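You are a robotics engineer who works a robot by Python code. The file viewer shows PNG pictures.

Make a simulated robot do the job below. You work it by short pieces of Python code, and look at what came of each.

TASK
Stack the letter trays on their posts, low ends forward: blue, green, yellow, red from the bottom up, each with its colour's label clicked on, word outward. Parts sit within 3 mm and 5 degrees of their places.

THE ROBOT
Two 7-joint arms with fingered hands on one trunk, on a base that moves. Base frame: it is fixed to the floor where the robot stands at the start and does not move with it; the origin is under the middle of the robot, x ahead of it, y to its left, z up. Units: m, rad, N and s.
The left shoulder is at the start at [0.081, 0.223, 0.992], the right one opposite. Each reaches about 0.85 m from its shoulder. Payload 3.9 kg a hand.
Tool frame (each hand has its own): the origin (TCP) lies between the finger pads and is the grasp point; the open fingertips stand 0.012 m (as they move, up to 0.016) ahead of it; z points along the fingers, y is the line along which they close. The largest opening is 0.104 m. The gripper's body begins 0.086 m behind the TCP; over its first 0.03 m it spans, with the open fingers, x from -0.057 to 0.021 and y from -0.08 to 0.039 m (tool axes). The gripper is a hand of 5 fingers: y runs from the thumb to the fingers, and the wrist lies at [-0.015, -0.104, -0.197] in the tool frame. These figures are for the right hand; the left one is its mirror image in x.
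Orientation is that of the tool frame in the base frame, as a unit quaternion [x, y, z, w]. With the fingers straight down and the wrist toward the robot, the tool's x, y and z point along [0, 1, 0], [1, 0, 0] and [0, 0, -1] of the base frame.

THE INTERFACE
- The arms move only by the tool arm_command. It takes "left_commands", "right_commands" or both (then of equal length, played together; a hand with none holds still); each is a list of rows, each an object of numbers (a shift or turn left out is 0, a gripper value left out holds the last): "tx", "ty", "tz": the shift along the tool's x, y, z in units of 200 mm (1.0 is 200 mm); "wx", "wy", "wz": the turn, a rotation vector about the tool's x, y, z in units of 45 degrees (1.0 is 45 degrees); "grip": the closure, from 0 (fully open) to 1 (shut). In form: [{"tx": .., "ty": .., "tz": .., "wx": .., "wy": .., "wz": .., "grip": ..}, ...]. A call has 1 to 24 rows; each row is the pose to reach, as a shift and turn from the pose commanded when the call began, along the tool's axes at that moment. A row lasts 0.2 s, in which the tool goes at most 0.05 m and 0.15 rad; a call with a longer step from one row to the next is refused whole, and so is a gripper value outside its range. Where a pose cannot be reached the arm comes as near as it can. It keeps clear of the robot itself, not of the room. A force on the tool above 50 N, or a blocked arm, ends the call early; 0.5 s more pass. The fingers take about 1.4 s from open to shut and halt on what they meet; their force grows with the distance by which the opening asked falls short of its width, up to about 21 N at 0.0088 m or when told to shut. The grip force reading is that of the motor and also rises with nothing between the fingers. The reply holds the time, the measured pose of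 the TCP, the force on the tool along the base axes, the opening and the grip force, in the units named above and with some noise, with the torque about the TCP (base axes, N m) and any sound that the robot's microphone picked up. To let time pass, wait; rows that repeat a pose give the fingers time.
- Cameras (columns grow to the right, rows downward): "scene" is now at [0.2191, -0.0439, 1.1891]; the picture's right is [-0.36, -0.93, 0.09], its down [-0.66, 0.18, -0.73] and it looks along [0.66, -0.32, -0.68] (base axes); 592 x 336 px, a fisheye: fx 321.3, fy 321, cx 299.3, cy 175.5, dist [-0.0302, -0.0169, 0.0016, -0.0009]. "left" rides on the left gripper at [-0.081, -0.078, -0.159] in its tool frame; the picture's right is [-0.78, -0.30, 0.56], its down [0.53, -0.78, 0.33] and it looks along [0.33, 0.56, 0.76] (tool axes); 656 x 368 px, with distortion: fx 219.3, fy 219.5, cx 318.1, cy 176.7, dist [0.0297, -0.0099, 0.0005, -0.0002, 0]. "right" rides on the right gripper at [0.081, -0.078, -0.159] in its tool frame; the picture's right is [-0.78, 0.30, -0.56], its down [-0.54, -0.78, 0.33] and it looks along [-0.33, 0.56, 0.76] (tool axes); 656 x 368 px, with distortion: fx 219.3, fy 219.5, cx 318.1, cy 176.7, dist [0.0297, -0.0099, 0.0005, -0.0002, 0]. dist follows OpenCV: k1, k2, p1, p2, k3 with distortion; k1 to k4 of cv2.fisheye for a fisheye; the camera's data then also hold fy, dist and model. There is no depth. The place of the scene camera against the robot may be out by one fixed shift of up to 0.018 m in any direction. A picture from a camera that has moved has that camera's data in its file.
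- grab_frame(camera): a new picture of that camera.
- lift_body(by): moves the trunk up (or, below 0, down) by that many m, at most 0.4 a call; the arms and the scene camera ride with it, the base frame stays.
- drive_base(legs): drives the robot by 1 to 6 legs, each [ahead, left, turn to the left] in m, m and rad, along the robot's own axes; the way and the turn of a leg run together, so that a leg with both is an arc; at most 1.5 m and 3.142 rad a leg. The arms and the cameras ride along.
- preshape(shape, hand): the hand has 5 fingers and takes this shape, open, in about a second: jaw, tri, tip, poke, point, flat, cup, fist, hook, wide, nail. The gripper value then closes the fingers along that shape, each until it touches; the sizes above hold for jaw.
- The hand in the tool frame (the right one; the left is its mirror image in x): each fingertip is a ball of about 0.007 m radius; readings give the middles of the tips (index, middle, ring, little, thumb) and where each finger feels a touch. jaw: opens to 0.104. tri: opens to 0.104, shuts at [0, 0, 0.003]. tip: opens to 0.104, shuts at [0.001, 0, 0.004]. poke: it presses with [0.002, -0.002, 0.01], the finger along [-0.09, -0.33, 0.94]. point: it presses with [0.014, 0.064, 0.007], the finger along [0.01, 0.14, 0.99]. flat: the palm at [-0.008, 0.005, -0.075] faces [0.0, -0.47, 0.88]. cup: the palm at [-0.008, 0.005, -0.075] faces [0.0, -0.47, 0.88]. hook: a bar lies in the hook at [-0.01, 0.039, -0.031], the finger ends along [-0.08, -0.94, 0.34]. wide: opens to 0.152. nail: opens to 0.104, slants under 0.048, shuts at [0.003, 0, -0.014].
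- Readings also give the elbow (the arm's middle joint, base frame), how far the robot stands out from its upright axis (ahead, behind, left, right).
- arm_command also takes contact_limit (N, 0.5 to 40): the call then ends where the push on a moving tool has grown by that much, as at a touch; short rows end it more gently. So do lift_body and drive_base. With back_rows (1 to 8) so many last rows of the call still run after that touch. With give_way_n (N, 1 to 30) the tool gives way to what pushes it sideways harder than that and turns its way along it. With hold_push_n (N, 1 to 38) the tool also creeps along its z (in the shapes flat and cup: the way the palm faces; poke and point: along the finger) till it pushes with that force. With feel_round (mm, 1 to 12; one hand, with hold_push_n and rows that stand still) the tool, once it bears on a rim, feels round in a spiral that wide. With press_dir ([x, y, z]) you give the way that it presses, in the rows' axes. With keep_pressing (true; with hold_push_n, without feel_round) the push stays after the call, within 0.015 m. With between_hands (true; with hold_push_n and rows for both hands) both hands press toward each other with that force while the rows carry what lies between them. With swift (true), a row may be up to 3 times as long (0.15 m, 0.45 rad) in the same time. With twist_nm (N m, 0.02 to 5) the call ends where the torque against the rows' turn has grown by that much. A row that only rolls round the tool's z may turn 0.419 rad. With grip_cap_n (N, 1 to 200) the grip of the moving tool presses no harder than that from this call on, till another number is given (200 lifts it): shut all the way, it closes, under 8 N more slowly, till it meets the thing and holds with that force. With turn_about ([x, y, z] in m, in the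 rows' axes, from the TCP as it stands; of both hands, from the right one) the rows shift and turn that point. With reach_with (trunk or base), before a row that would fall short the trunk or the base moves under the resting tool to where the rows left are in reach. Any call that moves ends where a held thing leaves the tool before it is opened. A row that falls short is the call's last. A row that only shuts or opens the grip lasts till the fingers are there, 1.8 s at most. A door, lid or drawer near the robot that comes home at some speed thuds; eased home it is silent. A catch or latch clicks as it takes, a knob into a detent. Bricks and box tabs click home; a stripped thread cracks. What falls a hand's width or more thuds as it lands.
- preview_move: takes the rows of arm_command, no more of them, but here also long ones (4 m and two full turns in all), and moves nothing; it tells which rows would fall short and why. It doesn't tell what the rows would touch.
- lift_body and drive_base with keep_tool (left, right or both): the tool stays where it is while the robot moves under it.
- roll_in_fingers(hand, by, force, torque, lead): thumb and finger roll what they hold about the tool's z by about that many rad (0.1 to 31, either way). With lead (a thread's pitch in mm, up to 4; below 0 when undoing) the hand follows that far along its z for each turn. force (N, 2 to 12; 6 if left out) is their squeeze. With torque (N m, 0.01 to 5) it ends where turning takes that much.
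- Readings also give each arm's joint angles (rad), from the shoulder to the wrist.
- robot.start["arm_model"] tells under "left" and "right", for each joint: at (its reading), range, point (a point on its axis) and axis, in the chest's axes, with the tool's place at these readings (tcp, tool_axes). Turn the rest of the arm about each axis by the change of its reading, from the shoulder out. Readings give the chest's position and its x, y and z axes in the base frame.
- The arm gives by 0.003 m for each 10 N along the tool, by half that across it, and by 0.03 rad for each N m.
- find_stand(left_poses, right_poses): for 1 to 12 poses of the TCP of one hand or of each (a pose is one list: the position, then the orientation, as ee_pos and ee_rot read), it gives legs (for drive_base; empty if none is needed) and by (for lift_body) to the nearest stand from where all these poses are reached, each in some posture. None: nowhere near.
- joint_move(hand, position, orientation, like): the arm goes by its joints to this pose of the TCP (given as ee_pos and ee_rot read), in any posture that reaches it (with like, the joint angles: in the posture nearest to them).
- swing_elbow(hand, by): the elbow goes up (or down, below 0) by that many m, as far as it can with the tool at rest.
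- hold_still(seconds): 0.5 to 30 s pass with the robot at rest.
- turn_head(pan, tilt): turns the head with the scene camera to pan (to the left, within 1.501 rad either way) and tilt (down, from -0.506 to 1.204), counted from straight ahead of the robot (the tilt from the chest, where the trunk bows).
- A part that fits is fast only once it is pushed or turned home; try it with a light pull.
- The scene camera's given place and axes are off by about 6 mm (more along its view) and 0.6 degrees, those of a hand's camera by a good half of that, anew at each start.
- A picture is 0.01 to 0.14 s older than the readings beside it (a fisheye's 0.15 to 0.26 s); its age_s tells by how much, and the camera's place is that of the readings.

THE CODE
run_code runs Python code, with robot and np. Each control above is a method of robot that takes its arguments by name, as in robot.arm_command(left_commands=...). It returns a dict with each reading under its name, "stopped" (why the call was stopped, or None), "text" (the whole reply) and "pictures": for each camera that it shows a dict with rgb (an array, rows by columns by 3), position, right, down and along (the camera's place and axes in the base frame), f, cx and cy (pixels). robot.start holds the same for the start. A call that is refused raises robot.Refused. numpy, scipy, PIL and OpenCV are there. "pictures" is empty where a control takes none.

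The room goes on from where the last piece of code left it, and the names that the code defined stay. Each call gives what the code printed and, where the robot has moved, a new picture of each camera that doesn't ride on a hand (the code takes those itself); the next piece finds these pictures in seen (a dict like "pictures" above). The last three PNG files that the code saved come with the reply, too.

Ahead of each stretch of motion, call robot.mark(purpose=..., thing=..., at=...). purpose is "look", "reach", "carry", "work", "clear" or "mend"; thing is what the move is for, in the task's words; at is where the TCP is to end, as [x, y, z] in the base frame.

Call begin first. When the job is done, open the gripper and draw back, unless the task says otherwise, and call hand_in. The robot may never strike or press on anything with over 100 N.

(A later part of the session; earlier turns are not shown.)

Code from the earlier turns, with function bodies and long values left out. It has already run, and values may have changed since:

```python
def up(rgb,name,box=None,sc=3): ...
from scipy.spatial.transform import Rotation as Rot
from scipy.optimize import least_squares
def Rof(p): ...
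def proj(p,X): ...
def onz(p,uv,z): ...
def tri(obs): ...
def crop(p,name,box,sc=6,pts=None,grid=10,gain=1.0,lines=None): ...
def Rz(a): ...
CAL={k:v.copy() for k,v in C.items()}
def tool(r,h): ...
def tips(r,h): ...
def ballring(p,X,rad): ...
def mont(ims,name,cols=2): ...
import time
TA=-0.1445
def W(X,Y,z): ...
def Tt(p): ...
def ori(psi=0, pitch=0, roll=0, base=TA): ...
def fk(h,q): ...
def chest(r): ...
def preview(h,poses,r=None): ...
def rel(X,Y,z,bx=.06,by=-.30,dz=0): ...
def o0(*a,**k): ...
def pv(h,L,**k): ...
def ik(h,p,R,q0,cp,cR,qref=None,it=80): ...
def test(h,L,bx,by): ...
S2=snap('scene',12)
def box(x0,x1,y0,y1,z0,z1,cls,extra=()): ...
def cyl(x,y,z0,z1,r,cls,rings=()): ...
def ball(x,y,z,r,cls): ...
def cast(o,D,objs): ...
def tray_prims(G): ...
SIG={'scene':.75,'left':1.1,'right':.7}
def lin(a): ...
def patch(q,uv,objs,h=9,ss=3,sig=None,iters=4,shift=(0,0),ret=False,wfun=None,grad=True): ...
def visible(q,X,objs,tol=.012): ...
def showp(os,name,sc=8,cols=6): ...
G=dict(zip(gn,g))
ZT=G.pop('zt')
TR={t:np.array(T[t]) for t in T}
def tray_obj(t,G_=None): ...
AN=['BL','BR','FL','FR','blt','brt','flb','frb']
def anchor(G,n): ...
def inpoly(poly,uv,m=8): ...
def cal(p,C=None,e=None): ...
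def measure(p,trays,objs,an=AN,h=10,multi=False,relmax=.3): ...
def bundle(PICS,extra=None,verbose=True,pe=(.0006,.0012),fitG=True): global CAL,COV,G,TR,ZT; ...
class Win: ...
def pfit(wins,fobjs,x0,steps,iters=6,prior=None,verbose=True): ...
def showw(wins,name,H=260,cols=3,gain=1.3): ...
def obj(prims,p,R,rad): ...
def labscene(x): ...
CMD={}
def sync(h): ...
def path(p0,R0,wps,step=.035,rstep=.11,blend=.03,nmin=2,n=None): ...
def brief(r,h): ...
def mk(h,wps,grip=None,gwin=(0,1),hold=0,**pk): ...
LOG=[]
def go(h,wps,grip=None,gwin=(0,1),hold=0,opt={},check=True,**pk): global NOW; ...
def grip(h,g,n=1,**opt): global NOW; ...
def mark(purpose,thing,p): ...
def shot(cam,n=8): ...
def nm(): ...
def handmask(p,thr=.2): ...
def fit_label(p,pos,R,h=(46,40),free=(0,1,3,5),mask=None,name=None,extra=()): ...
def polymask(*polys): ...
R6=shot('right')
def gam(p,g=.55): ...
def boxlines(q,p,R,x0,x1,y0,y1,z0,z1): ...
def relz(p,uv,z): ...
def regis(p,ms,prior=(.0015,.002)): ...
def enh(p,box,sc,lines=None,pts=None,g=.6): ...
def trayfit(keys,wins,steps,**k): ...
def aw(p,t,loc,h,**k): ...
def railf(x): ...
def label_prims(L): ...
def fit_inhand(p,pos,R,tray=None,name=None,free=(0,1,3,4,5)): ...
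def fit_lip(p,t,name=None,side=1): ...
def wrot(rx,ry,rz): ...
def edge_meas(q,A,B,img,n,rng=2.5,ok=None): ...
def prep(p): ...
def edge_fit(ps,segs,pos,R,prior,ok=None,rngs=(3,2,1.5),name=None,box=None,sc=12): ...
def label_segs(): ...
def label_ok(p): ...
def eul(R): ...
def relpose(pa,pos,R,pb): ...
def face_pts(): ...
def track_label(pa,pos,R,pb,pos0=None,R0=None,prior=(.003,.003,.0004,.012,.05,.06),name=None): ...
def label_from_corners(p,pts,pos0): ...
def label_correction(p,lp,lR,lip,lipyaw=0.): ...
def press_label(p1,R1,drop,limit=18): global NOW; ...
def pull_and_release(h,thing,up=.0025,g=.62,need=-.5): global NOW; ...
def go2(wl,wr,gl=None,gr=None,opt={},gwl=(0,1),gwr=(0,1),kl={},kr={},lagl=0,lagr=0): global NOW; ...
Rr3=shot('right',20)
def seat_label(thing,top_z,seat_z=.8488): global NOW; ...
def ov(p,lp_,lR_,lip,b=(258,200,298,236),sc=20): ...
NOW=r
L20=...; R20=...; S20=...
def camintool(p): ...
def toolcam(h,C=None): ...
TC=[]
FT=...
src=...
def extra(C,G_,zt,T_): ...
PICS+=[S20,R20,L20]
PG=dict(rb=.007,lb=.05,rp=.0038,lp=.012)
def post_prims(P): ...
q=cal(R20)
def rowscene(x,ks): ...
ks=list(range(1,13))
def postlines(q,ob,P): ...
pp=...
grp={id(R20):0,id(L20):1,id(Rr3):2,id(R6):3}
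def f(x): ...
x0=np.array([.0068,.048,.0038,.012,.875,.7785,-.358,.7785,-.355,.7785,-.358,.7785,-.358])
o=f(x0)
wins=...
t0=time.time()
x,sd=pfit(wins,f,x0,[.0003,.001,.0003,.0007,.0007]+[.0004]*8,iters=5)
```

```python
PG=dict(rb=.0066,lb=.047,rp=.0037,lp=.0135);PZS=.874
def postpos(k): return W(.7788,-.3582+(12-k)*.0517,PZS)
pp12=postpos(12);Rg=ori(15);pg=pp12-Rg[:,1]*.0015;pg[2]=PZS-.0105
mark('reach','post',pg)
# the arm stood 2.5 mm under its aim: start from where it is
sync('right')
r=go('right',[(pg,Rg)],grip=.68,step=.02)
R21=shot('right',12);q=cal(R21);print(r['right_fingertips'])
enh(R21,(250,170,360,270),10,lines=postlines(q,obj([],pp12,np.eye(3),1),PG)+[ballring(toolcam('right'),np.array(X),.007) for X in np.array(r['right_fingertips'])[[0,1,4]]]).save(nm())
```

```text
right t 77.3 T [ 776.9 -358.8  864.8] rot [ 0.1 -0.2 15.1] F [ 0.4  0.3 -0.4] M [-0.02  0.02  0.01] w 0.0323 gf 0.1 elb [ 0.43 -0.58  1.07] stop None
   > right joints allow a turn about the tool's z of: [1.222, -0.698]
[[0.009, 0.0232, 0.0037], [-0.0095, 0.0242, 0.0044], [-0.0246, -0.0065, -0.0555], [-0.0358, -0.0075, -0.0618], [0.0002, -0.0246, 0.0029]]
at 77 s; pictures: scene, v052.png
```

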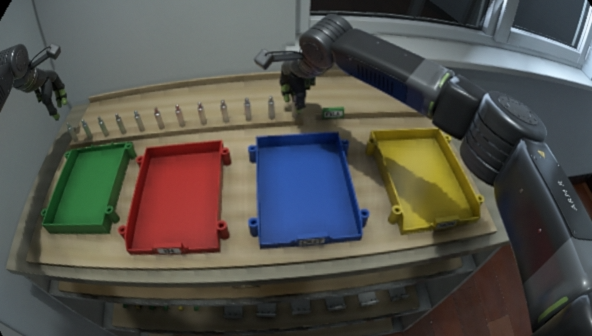

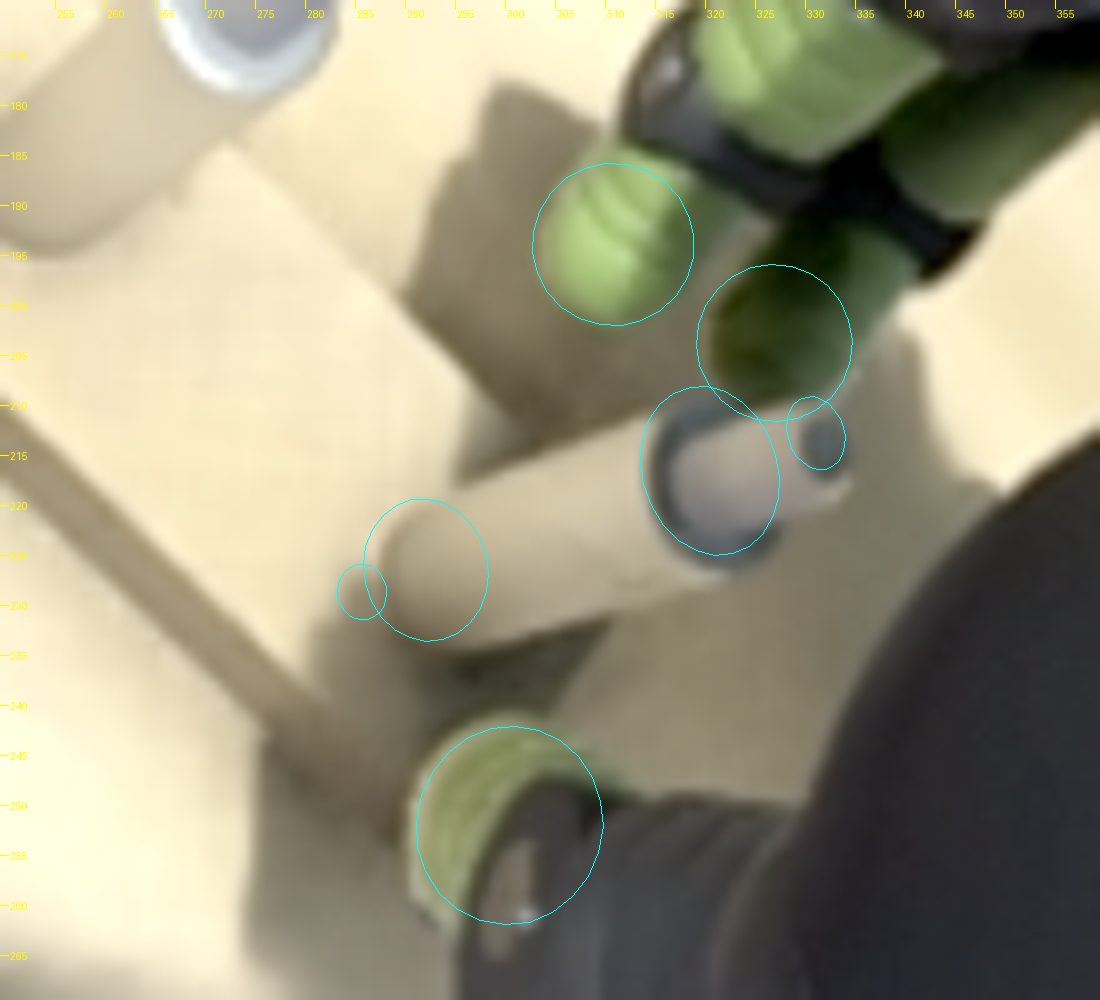

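```python
src=r'''
def fit_post(p,pos,R,free=(0,1,3,4),mask=None,name=None,extra=(),prims=None,ps=(.002,.002,.002,.06,.06,.06),d=3.5,h=None,verbose=True,iters=6):
    """post pose; turns are about the middle of the upper shoulder"""
    P=prims or post_prims(PG);free=list(free);pl=p if isinstance(p,list) else [p];ml=mask if isinstance(mask,list) else [mask]*len(pl)
    def f(y):
        x=np.zeros(6);x[free]=y;return [obj(P,pos+x[:3],Rot.from_rotvec(x[3:]).as_matrix()@R,.075)]+list(extra)
    wins=[]
    for a,m in zip(pl,ml):
        q=cal(a);e=proj(q,[pos+R[:,2]*.016,pos-R[:,2]*.064]);hh=h or tuple((np.abs(e[0]-e[1])/2*1.1+13).astype(int))
        pg=dict(a);pg['f32']=255*(a['f32']/255)**.6
        wins.append(Win(pg,e.mean(0),hh,ss=3,mask=m,sig=SIG[a['cam']]*.9).near(f(np.zeros(len(free))),lambda I:I//1000==1,d))
    st_=np.array([.0004]*3+[.012]*3)[free]
    y,sd=pfit(wins,f,np.zeros(len(free)),st_,iters=iters,prior=(np.zeros(len(free)),np.array(ps)[free]),verbose=False);o=f(y)[0]
    if name: showw(wins,name,H=400,cols=1,gain=1.1)
    tip=o['p']-o['R'][:,2]*(PG['lb']+PG['lp'])
    if verbose: print('post shoulder',(Tt(o['p'])*1000).round(1),'tip',(Tt(tip)*1000).round(1),'lean',np.degrees(Tt(o['R'][:,2])[:2]).round(1),'sd',(sd*1000).round(1))
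    return o['p'],o['R']
'''
exec(src);open('lib9.py','w').write(src)
PG['lb']=.046
pa,Ra=fit_post(R21,pp12,np.eye(3),free=(0,1),prims=post_prims(PG)[:3],name=nm())
pt,Rt=tool(NOW,'right');print('in tool',Rt.T@(pa-pt))
r=grip('right',1.0)
R22=shot('right',12);enh(R22,(250,170,360,270),10,lines=postlines(cal(R22),obj([],pa,np.eye(3),1),PG)).save(nm())
```

```text
post shoulder [ 777.9 -359.3  874. ] tip [ 777.9 -359.3  814.5] lean [0. 0.] sd [0.2 0.2]
in tool [-0.0008  0.0009 -0.0092]
right t 79.1 T [ 777.4 -358.7  865.1] rot [-0.1 -0.2 15.1] F [ 1.   0.6 -0.4] M [-0.03 -0.02 -0.05] w 0.0036 gf 14.7 elb [ 0.43 -0.58  1.07] stop None
   > left_mean force: [-0.17, 0.0, 0.0]
   > right_mean force: [0.47, -0.13, 0.22]
   > right_touch: [[0.0042, 0.0043, 0.0036], [-0.0063, 0.0065, 0.006], -, -, [0.0002, -0.0056, 0.002]]
   > right joints allow a turn about the tool's z of: [1.222, -0.698]
   tips [[0.0098, 0.0069, 0.0047], [-0.0095, 0.0101, 0.0037], [-0.0257, -0.0068, -0.0609], [-0.0359, -0.0072, -0.0665], [-0.0002, -0.0096, 0.0013]]
at 79 s; pictures: scene, v053.png, v054.png
```

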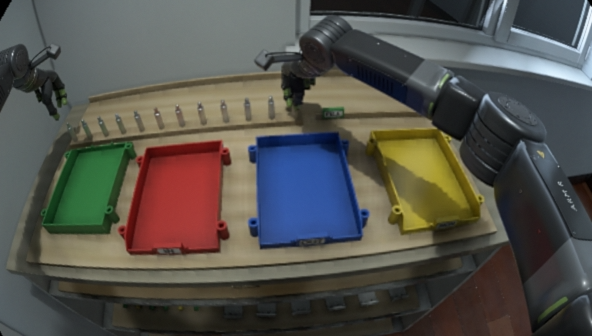

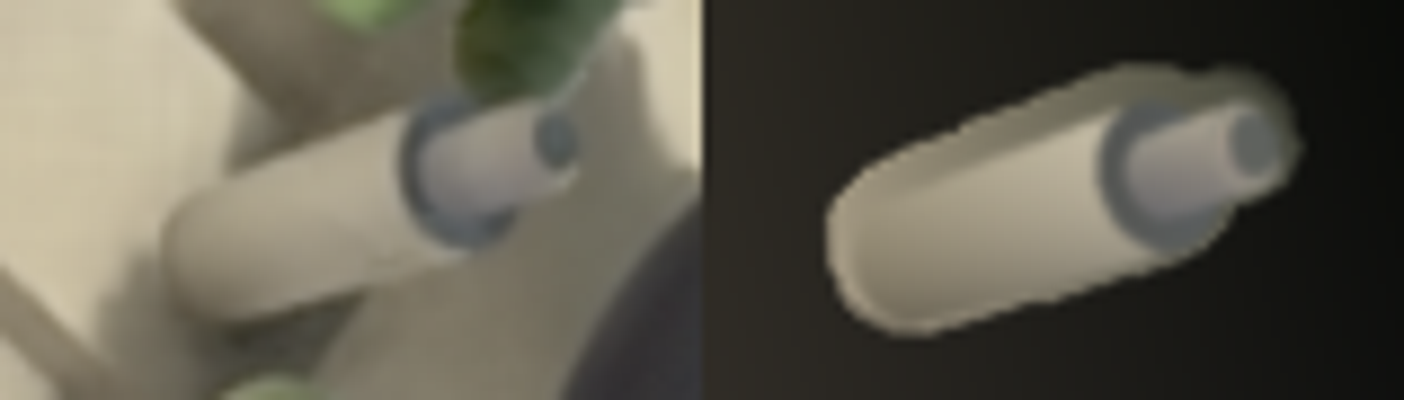

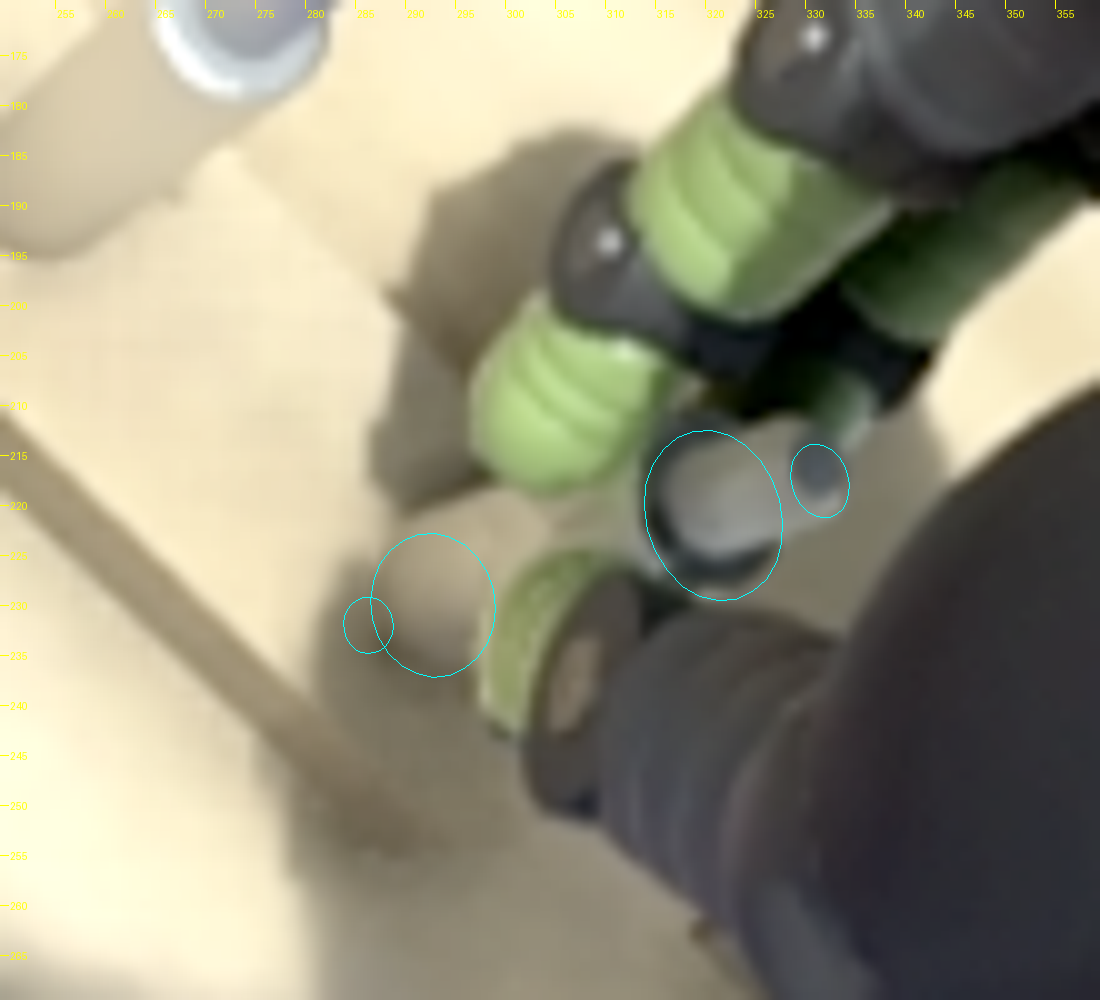

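```python
BASE='b2';LEV=0;TZ={}
def tray_obj(t,G_=None): return dict(R=Rz(TR[t][2]),p=np.array([TR[t][0],TR[t][1],TZ.get(t,ZT)]),prims=tray_prims(G_ or G),rad=.16)
def sock(t,n): ob=tray_obj(t);return ob['p']+ob['R']@anchor(G,n)
def post_tip_tool(p,pos,R):
    q=cal(p);tc=toolcam(p['cam']);M=Rof(tc)@Rof(q).T;return tc['position']+M@(pos-q['position']),M@R
ptl,Rtl=post_tip_tool(R21,pa,np.eye(3));print(ptl)
tipT=ptl-Rtl[:,2]*(PG['lb']+PG['lp']);print('tip in tool',tipT)
Ri=ori(15);s=sock('b2','BR');tgt=s+[0,0,.006]-Ri@tipT
p0,R0_=CMD['right'];mark('carry','post',tgt-[0,0,.019])
r=go('right',[(p0+[0,0,.035],R0_),(p0+W(-.015,-.01,.06),R0_),(tgt+W(.01,.01,.025),Ri),(tgt,Ri)],step=.028,blend=.015)
R23=shot('right',16);S23=shot('scene');print(r['right_fingertips'])
a,b=relpose(R21,pa,np.eye(3),R23)
enh(R23,(240,180,350,270),11,lines=postlines(cal(R23),obj([],a,b,1),PG),pts=proj(cal(R23),s)).save(nm())
enh(S23,(300,80,390,170),10).save(nm())
```

```text
[-0.0008  0.0019 -0.0094]
tip in tool [-0.0009  0.0016  0.0501]
right t 81.5 T [ 663.4 -443.4  913. ] rot [ 0.   0.  15.1] F [0.6 0.1 0.1] M [ 0.02 -0.03  0.01] w 0.0002 gf 19.1 elb [ 0.37 -0.72  1.08] stop stopped in row 9 (right hand): the held thing left the tool; the commanded pose is now the measured one
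   > right joints allow a turn about the tool's z of: [2.443, -2.094]
   > stopped in row 9 (right hand): the held thing left the tool; the commanded pose is now the measured one
[[0.0091, 0.0039, 0.004], [-0.0088, 0.0037, 0.0032], [-0.0243, -0.0066, -0.0562], [-0.0359, -0.0084, -0.0623], [0.0003, -0.0046, 0.0036]]
at 83 s; pictures: scene, v055.png, v056.png
```

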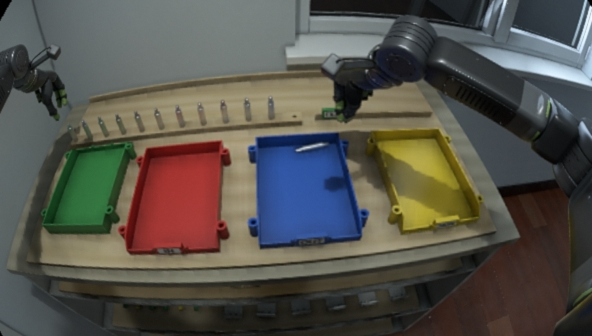

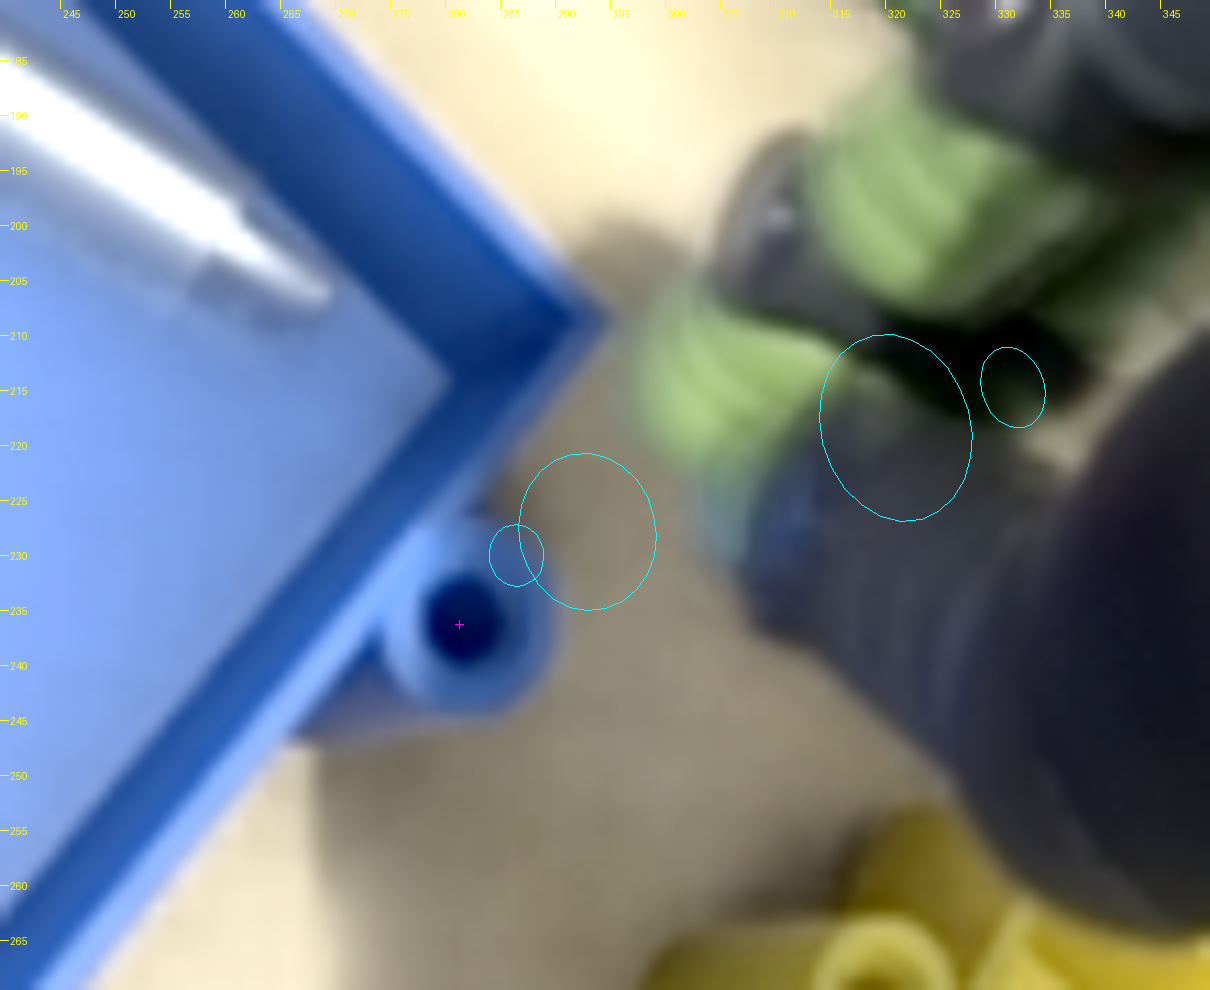

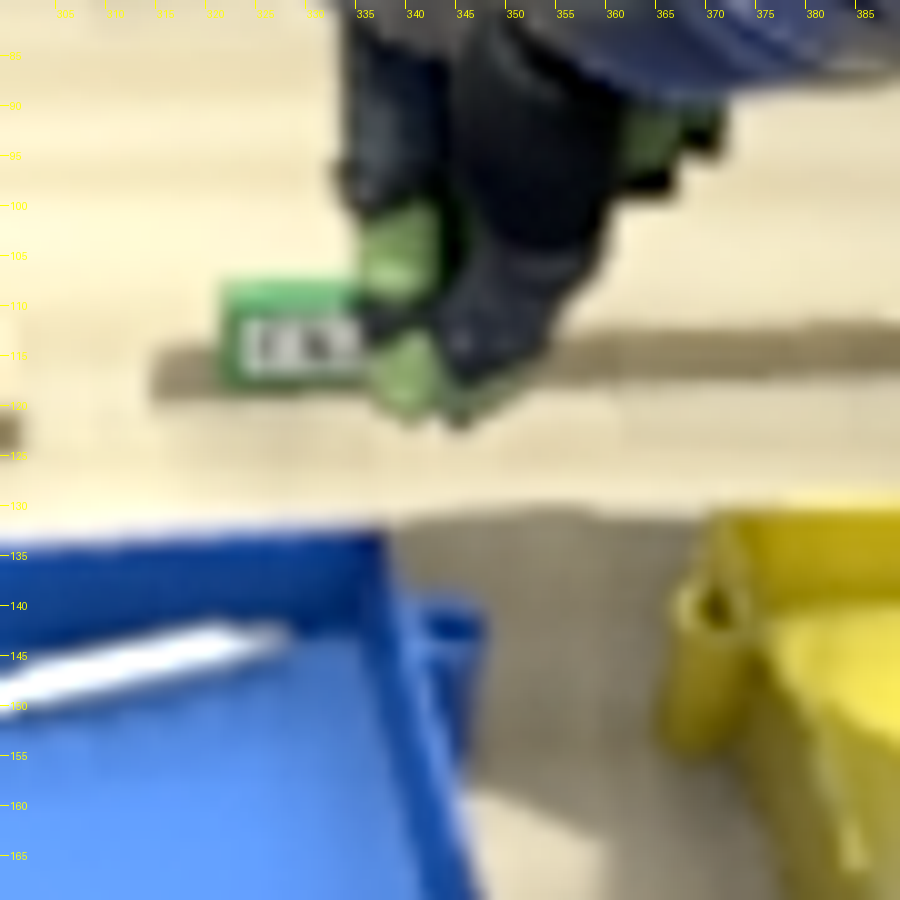

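```python
print(LOG[-1]['text'][-600:])
R24=shot('right',12);S24=shot('scene',12)
up(R24['rgb'],nm(),sc=2.5);enh(S24,(235,110,375,260),8,g=1).save(nm())
```

```text
, -0.0046, 0.0036]]
right_joint angles: [1.564, 0.747, -1.407, 1.691, 1.084, -1.169, 0.738]
right_elbow: [0.2631, -0.7632, 1.0845]
right joints allow a turn about the tool's z of: [2.443, -2.094]
trunk travel left (down, up): [-0.226, 0.165]
robot x, y, heading: [0.0382, -0.2938, -0.143]
stands out: [0.754, 0.403, 0.56, 0.501]
chest position: [0.0368, -0.2933, 1.1099]
chest axes: [[0.9846, -0.1429, -0.1011], [0.1435, 0.9896, -0.001], [0.1002, -0.0135, 0.9949]]
head pan, tilt: [-0.101, 0.759]
stopped in row 9 (right hand): the held thing left the tool; the commanded pose is now the measured one
at 83 s; pictures: v057.png, v058.png
```

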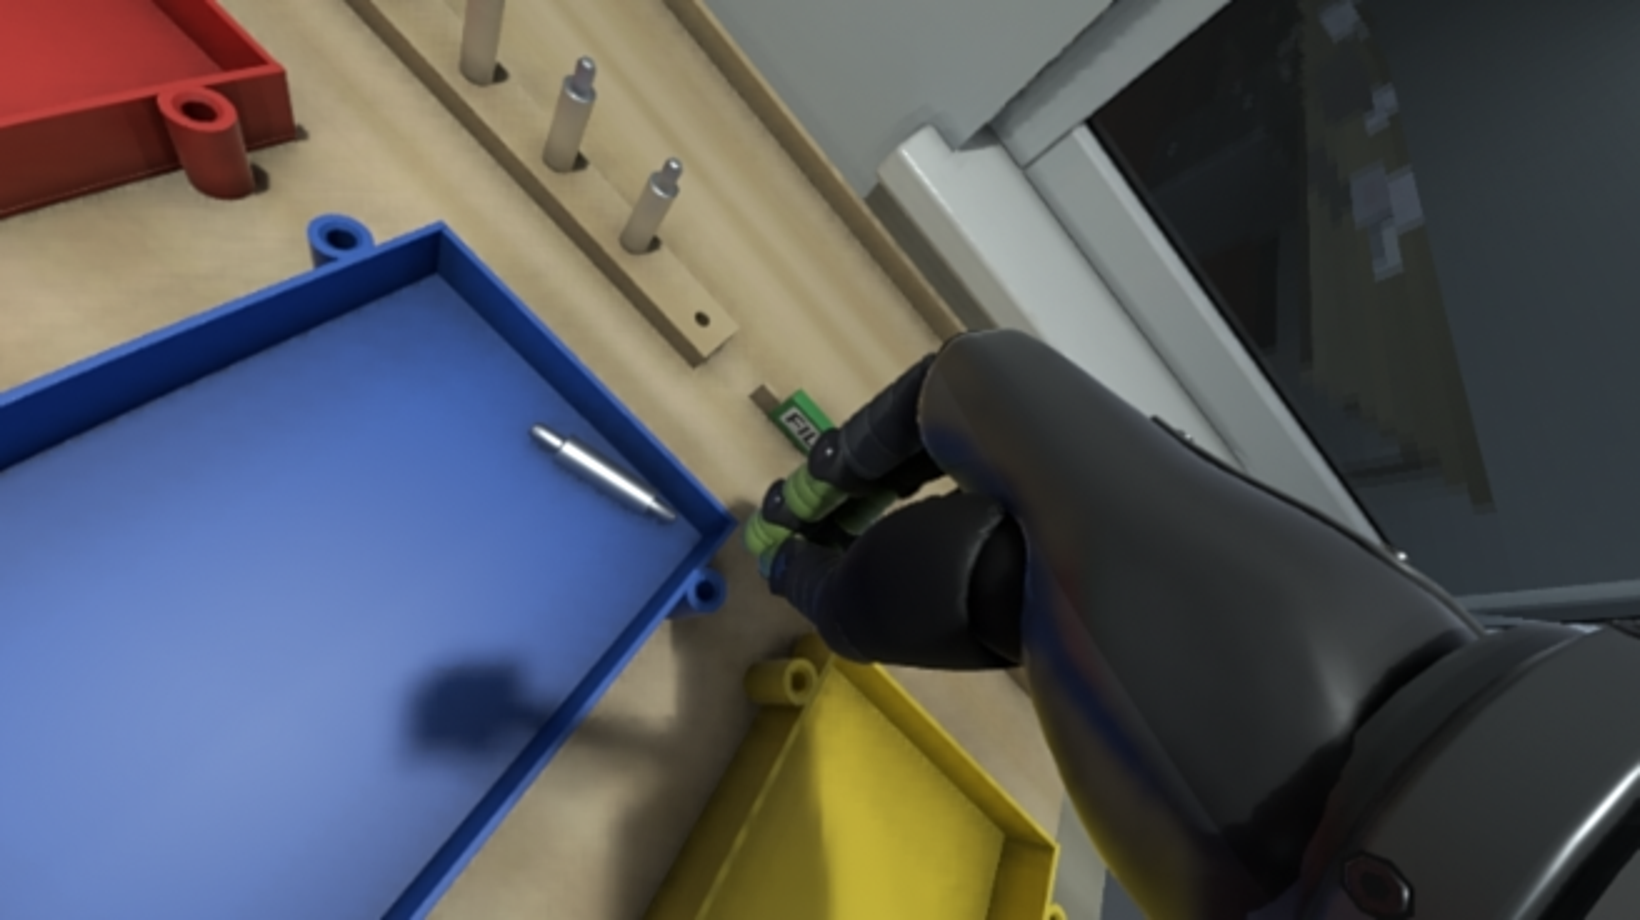

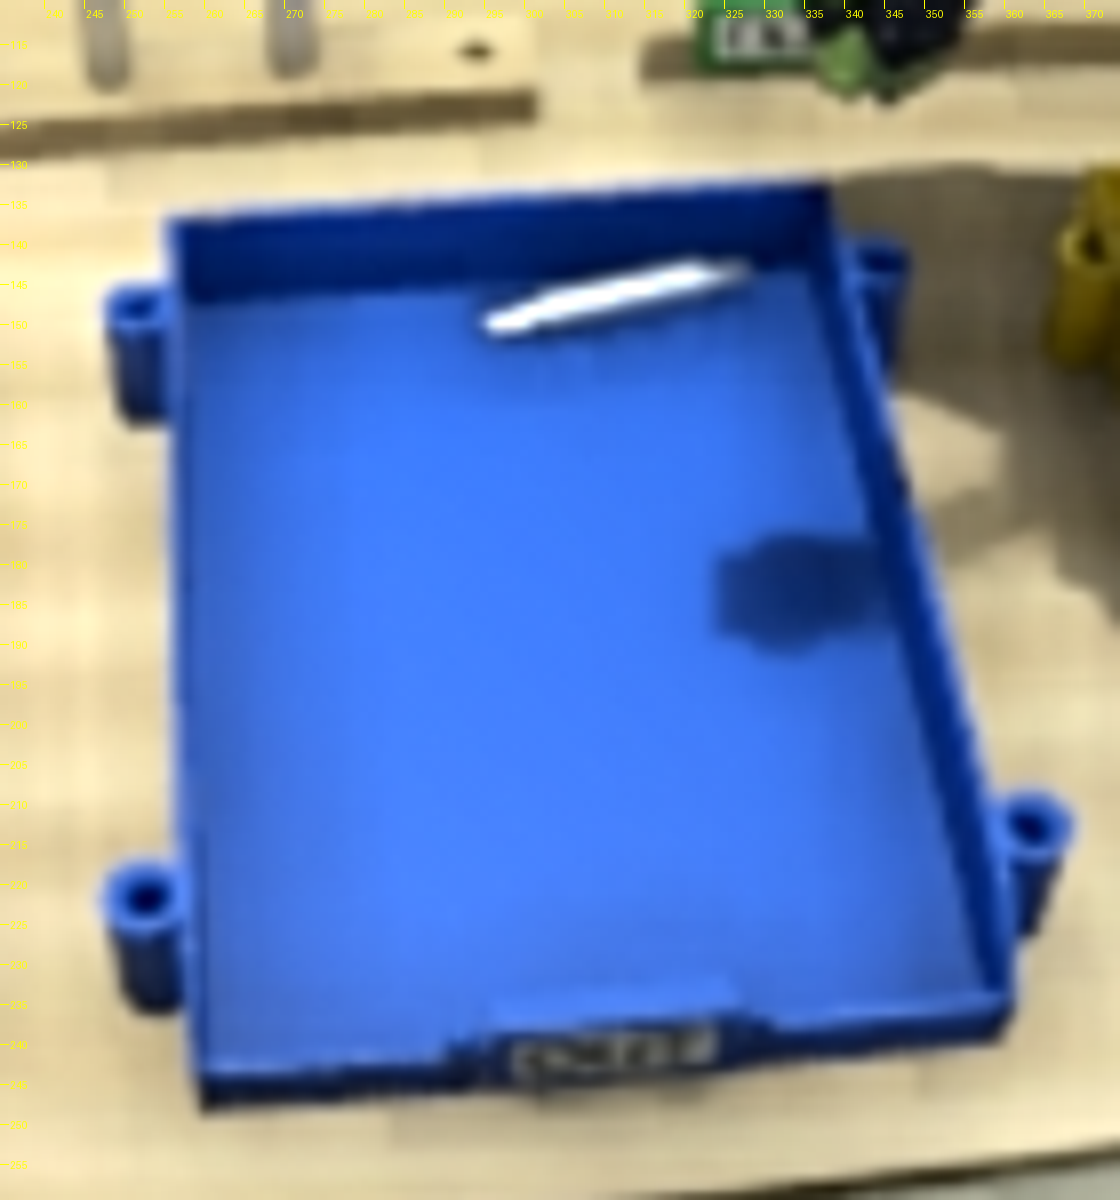

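```python
src=r'''
def fit_trays(ps,trays,others=(),h=None,an=AN,relmax=.4,fixed=('g',),multi=True,verbose=True):
    """refit the planar pose of some trays and the pictures' own errors; 'fixed' trays tie the pictures down"""
    allt=list(trays)+list(fixed);objs=[tray_obj(t) for t in allt]+list(others)
    for p in ps: p.pop('e',None);p['m']=measure(p,allt,objs,an=an,multi=multi,h=h or {'scene':10,'left':16,'right':16}[p['cam']],relmax=relmax)
    n=3*len(trays)
    def res(x):
        T_=dict(TR);T_.update({t:x[3*i:3*i+3] for i,t in enumerate(trays)});r=[]
        for j,p in enumerate(ps):
            e=x[n+6*j:n+6*j+6];r+=[e[:3]/.0008,e[3:]/.0014]
            if not p['m']: continue
            X=np.array([Rz(T_[m[0]][2])@anchor(G,m[1])+[*T_[m[0]][:2],TZ.get(m[0],ZT)] for m in p['m']]);d=proj(cal(p,e=e),X)-np.array([m[2] for m in p['m']])
            r+=[np.linalg.cholesky(np.linalg.inv(np.linalg.inv(m[3])+np.eye(2)*(.15**2 if m[1].isupper() else .5**2))).T@a for m,a in zip(p['m'],d)]
        r.append((x[:n]-x0[:n])/np.tile([.02,.02,.1],len(trays)));return np.concatenate(r)
    x0=np.r_[np.concatenate([TR[t] for t in trays]) if trays else [],np.zeros(6*len(ps))];so=least_squares(res,x0,loss='soft_l1',x_scale=.001);x=so.x
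    for i,t in enumerate(trays):
        TR[t]=x[3*i:3*i+3].copy();print(t,(Tt([*TR[t][:2],0])[:2]*1000).round(1),np.degrees(TR[t][2]-TA).round(2))
    for j,p in enumerate(ps):
        p['e']=x[n+6*j:n+6*j+6]
        if verbose: print(p['cam'],len(p['m']),(p['e']*1000).round(1))
    print('rms',np.sqrt(np.mean(so.fun**2)).round(2))
'''
exec(src);open('lib10.py','w').write(src)
TR['b3']=TR['b2'].copy();fit_trays([S24,R24],['b3'],fixed=('g','r2','y2'))
zax=ZT+.003+.0066
e=onz(cal(R24),[(212.5,171.3),(269.5,207.3)],zax);print(Tt(e.T).T,np.linalg.norm(e[0]-e[1]))
ax=(e[1]-e[0]);ax/=np.linalg.norm(ax);Rp=Rot.align_vectors([-ax],[[0,0,1]])[0].as_matrix();mid=e.mean(0)
pl,Rl=fit_post([R24,S24],mid-ax*.023,Rp,free=(0,1,5),extra=[tray_obj('b3')],name=nm())
print('ends',Tt(pl+Rl[:,2]*PG['lp']),Tt(pl-Rl[:,2]*(PG['lb']+PG['lp'])),'wall inner X',Tt(tray_obj('b3')['p'])[0]+G['xb']-.003)
cp1,cR1=chest(NOW)
def tst(h,p,R,q0=None):
    q,e,m,el=ik(h,p,R,q0 if q0 is not None else NOW[h+'_joint angles'],cp1,cR1);print(Tt(p).round(3),q.round(2),'err %.3f marg %.2f'%(e,m),'elbow',Tt(el).round(2),'wrist',Tt(p+R@[-.015 if h=='right' else .015,-.104,-.197]).round(2));return q
for ro in(-45,-30,0,30,45,60):
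    print(ro,end=' ');tst('right',W(.62,-.38,.828),ori(14,0,ro))
for ro in(-45,-60,45,60):
    print(ro,end=' ');tst('right',W(.663,-.448,.89),ori(14,0,ro))
```

```text
b3 [ 579.4 -355.6] -0.47
scene 28 [ 0.   0.1  0.1 -0.3 -0.1  0.4]
right 6 [-0.4  0.2 -0.3  0.2 -0.9  0.4]
rms 0.39
[[ 0.6716 -0.3511  0.8239]
 [ 0.6874 -0.4217  0.8239]] 0.07238617597608211
post shoulder [ 673.2 -363.8  823.9] tip [ 687.  -421.7  823.9] lean [-13.2  55.7] sd [0.2 0.3 6.7]
ends [ 0.6701 -0.3506  0.8239] [ 0.687  -0.4217  0.8239] wall inner X 0.6942278403616069
-45 [ 0.62  -0.38   0.828] [ 1.55  0.25 -1.83  1.67  0.54 -1.73  1.  ] err 0.000 marg 0.28 elbow [ 0.44 -0.57  1.06] wrist [ 0.49 -0.28  0.98]
-30 [ 0.62  -0.38   0.828] [ 1.52  0.39 -1.7   1.75  0.6  -1.57  1.03] err 0.000 marg 0.43 elbow [ 0.42 -0.61  1.06] wrist [ 0.5  -0.32  1.01]
0 [ 0.62  -0.38   0.828] [ 1.4   0.65 -1.48  1.81  0.81 -1.17  1.02] err 0.000 marg 0.71 elbow [ 0.38 -0.69  1.04] wrist [ 0.52 -0.42  1.02]
30 [ 0.62  -0.38   0.828] [ 1.24  0.82 -1.34  1.71  1.23 -0.71  0.82] err 0.000 marg 0.80 elbow [ 0.34 -0.73  1.01] wrist [ 0.55 -0.51  0.99]
45 [ 0.62  -0.38   0.828] [ 1.07  0.83 -1.18  1.61  1.59 -0.61  0.52] err 0.000 marg 0.90 elbow [ 0.32 -0.73  0.98] wrist [ 0.56 -0.55  0.96]
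60 [ 0.62  -0.38   0.828] [ 0.8   0.73 -0.83  1.49  1.85 -0.7   0.22] err 0.000 marg 1.01 elbow [ 0.29 -0.71  0.92] wrist [ 0.56 -0.58  0.91]
-45 [ 0.663 -0.448  0.89 ] [ 1.66  0.43 -1.76  1.7   0.59 -1.63  0.82] err 0.000 marg 0.38 elbow [ 0.42 -0.63  1.1 ] wrist [ 0.53 -0.35  1.04]
-60 [ 0.663 -0.448  0.89 ] [ 1.67  0.31 -1.9   1.64  0.49 -1.76  0.79] err 0.000 marg 0.25 elbow [ 0.44 -0.59  1.1 ] wrist [ 0.52 -0.31  1.  ]
45 [ 0.663 -0.448  0.89 ] [ 1.12  0.84 -0.99  1.43  1.78 -0.86  0.3 ] err 0.000 marg 1.08 elbow [ 0.32 -0.74  1.  ] wrist [ 0.6  -0.62  1.02]
60 [ 0.663 -0.448  0.89 ] [ 0.94  0.75 -0.73  1.31  1.95 -0.94  0.16] err 0.000 marg 0.91 elbow [ 0.31 -0.72  0.95] wrist [ 0.61 -0.65  0.98]
at 83 s; pictures: v059.png
```

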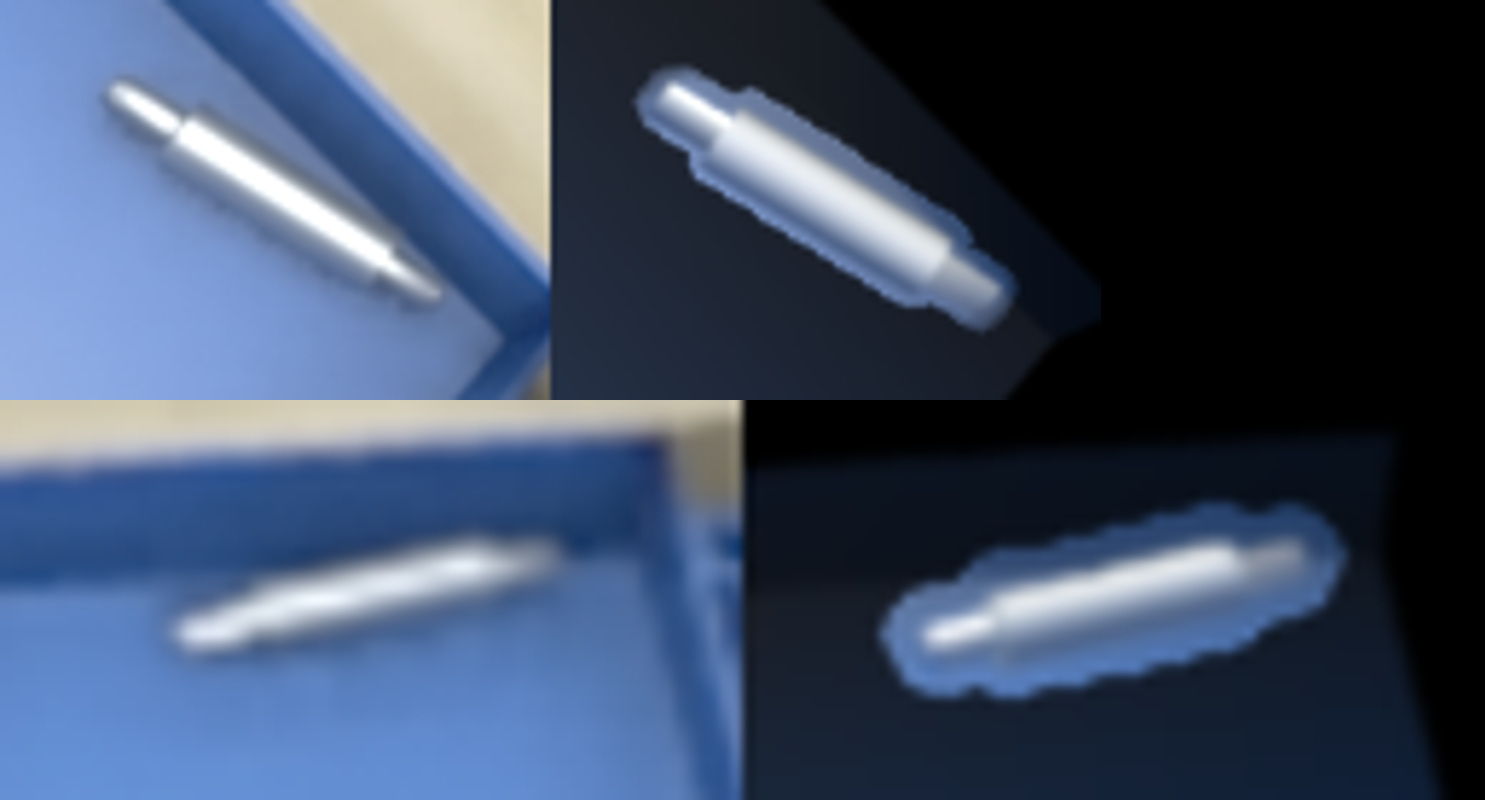

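```python
mark('mend','post',W(.685,-.372,.835))
r=robot.preshape(shape='poke',hand='right');NOW=r;print(r['right_fingertips'],r['right_width']);sync('right')
ft=np.array(r['right_fingertips'][0]);Rk=ori(13,22)
def tcp_for(tipw,R,ft): return tipw-R@ft
hov=W(.6845,-.373,.862)
r=go('right',[(tcp_for(hov+W(-.005,-.02,.03),ori(14,12),ft),ori(14,12)),(tcp_for(hov,Rk,ft),Rk)],step=.025,rstep=.08)
print((Tt(tips(NOW,'right').T).T*1000).round(1))
R25=shot('right',8);S25=shot('scene',8)
enh(R25,(220,150,380,280),8,pts=proj(cal(R25),[W(.6845,-.373,.833),W(.6845,-.373,.848),W(.6941,-.373,.848)])).save(nm());enh(S25,(250,60,375,170),8,g=1).save(nm())
```

```text
[[0.0017, 0.0056, 0.0048], [-0.0089, -0.0037, -0.0423], [-0.0246, -0.0067, -0.0504], [-0.039, -0.0087, -0.0572], [0.0108, 0.0004, -0.0386]] 0.0002
right t 86.4 T [ 677.8 -376.   864. ] rot [  2.3 -21.9  12.8] F [-0.3  0.4  0.5] M [-0.03 -0.02 -0.03] w 0.0002 gf 0.1 elb [ 0.37 -0.7   1.02] stop None
   > right joints allow a turn about the tool's z of: [2.269, -0.698]
[[ 679.3 -373.7  861.1]
 [ 658.7 -388.7  905.9]
 [ 655.8 -406.3  912.5]
 [ 655.6 -419.8  917. ]
 [ 658.4 -374.5  900.7]]
at 86 s; pictures: scene, v060.png, v061.png
```

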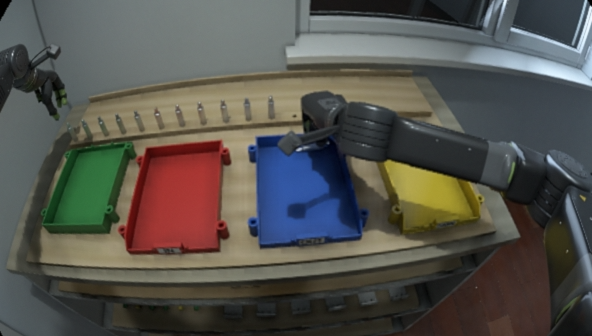

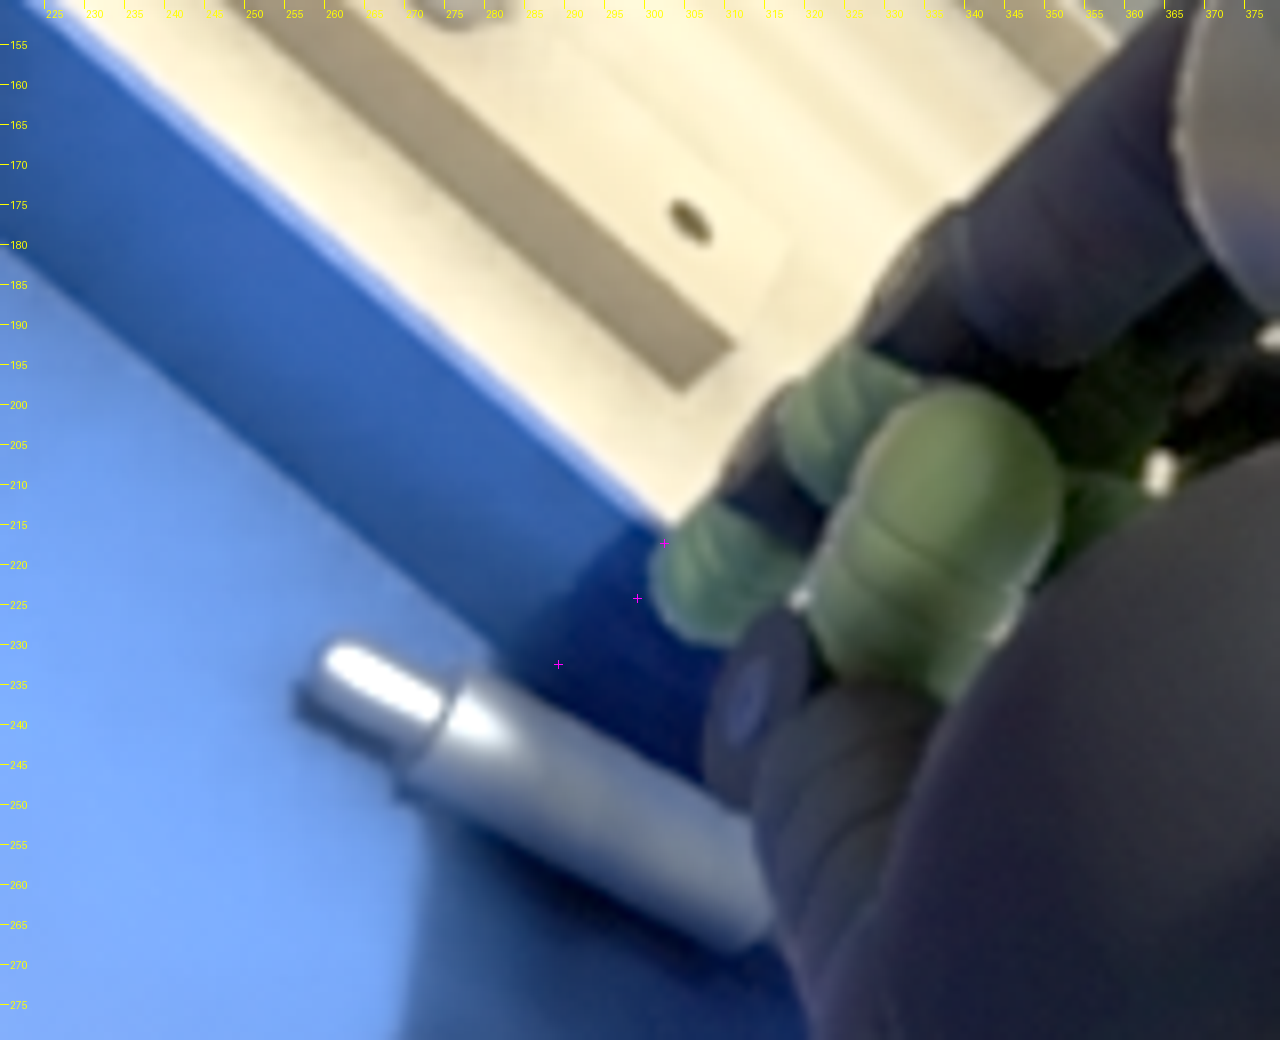

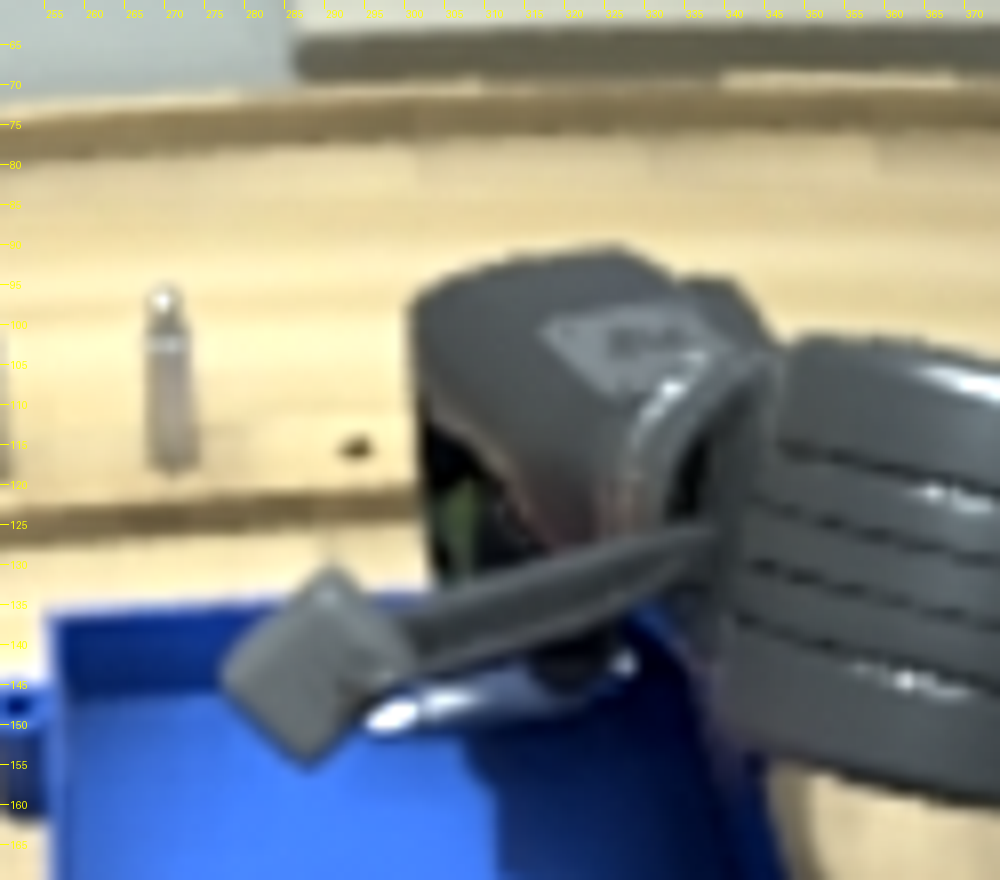

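```python
objs=[tray_obj(t) for t in('g','r2','b3','y2')]
R25['m']=measure(R25,('r2','b3'),objs,multi=True,h=16,relmax=.4);print([(m[0],m[1],m[4].round(1),round(m[5],2)) for m in R25['m']])
up(R25['rgb'],nm(),sc=2)
PICS+=[S24,R24,R25];bundle(PICS,extra);print(extra(CAL,G,ZT,TR).round(1))
```

```text
[('r2', 'brt', array([0.8, 1.1]), np.float64(0.12)), ('b3', 'BL', array([1.3, 0.9]), np.float64(0.22)), ('b3', 'blt', array([0.8, 0.9]), np.float64(0.18))]
rms 0.6188476197925498
{'left': array([-0.5, -1. ,  4.5,  2.8,  0.9, -2.3]), 'right': array([ 1.1, -1. , 14.6,  1.3,  2.9, -2.3]), 'scene': array([  3.5,   1. ,  -4.9,  -4.7,  10.6,   5.2,   0.2,  -3.5, -13.3])}
sd [0.7 0.6 0.9 1.3 1.3 1.1 0.6 0.5 0.8 1.  1.  0.9 2.7 3.  2.8 0.9 0.9 0.9 2.2 2.6 3.6]
{'sx': 84.96, 'sy': 91.91, 'hs': 33.07, 'wy': 84.81, 'xf': -117.85, 'xb': 117.77, 'hw': 33.79, 'hf': 15.9, 't': 2.9, 'tf': 3.0, 'ro': 9.0, 'ri': 4.5, 'xs': -98.5, 'ny': 29.0, 'nw': 6.0, 'nh': 2.0} ZT 0.8142 [0.1 0.1 0.2 0.1 0.1 0.1 0.2 0.9]
b [ 0.5798 -0.3568] -0.0 [0.5 0.6 1. ]
b2 [ 0.5793 -0.3558] -0.4 [0.5 0.6 1.4]
b3 [ 0.5796 -0.3557] -0.46 [0.5 0.6 1.4]
g [0.6227 0.1066] 179.96 [0.6 0.6 1.2]
r [ 0.5798 -0.1171] -0.01 [0.5 0.6 1. ]
r2 [ 0.5783 -0.1181] 0.13 [0.5 0.6 1.3]
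y [ 0.5798 -0.5964] 0.01 [0.5 0.6 1.1]
y2 [ 0.5793 -0.5982] 0.47 [0.6 0.7 1.5]
[[ 0.   0.1  0.4 -0.3 -0.3 -0.3]
 [-0.2  0.2  0.2  0.4  0.3  1.2]
 [ 0.9  0.4 -0.1 -0.4  1.7 -0.2]
 [-0.1  0.1 -0.4  0.5  0.3 -0.5]
 [-0.1  0.5  0.  -1.1 -0.3 -0.6]
 [ 0.7 -0.4 -0.4  0.5  0.6 -0.1]
 [ 0.  -0.1  0.3  0.7  0.1  0.5]
 [-0.6 -0.   0.4  0.9 -0.9  0.3]
 [ 0.2  0.1  0.3  0.3  0.6 -1.6]
 [-0.4  0.8  0.7 -0.7  0.3  0.6]
 [-0.7 -0.8  0.2 -0.6 -1.2  0.6]
 [ 0.1 -0.1 -0.2 -0.7  0.   0.2]
 [-0.1  0.2 -0.1  0.4 -0.6 -0.4]
 [ 0.4 -0.4 -0.5 -0.3  0.6 -1. ]
 [ 0.  -0.  -0.  -0.4 -0.   0.2]
 [-0.1  0.3 -0.1  0.2 -0.9  0.6]
 [-0.3 -0.4 -0.3  0.3 -0.2  0.4]]
[-0.1 -0.2  0.8 -0.6  0.2  0.1 -0.2 -0.7  1.  -1.1  0.5  0.3 -0.3 -0.1 -0.7  0.3  0.4  0.2 -0.5]
at 86 s; pictures: v062.png
```

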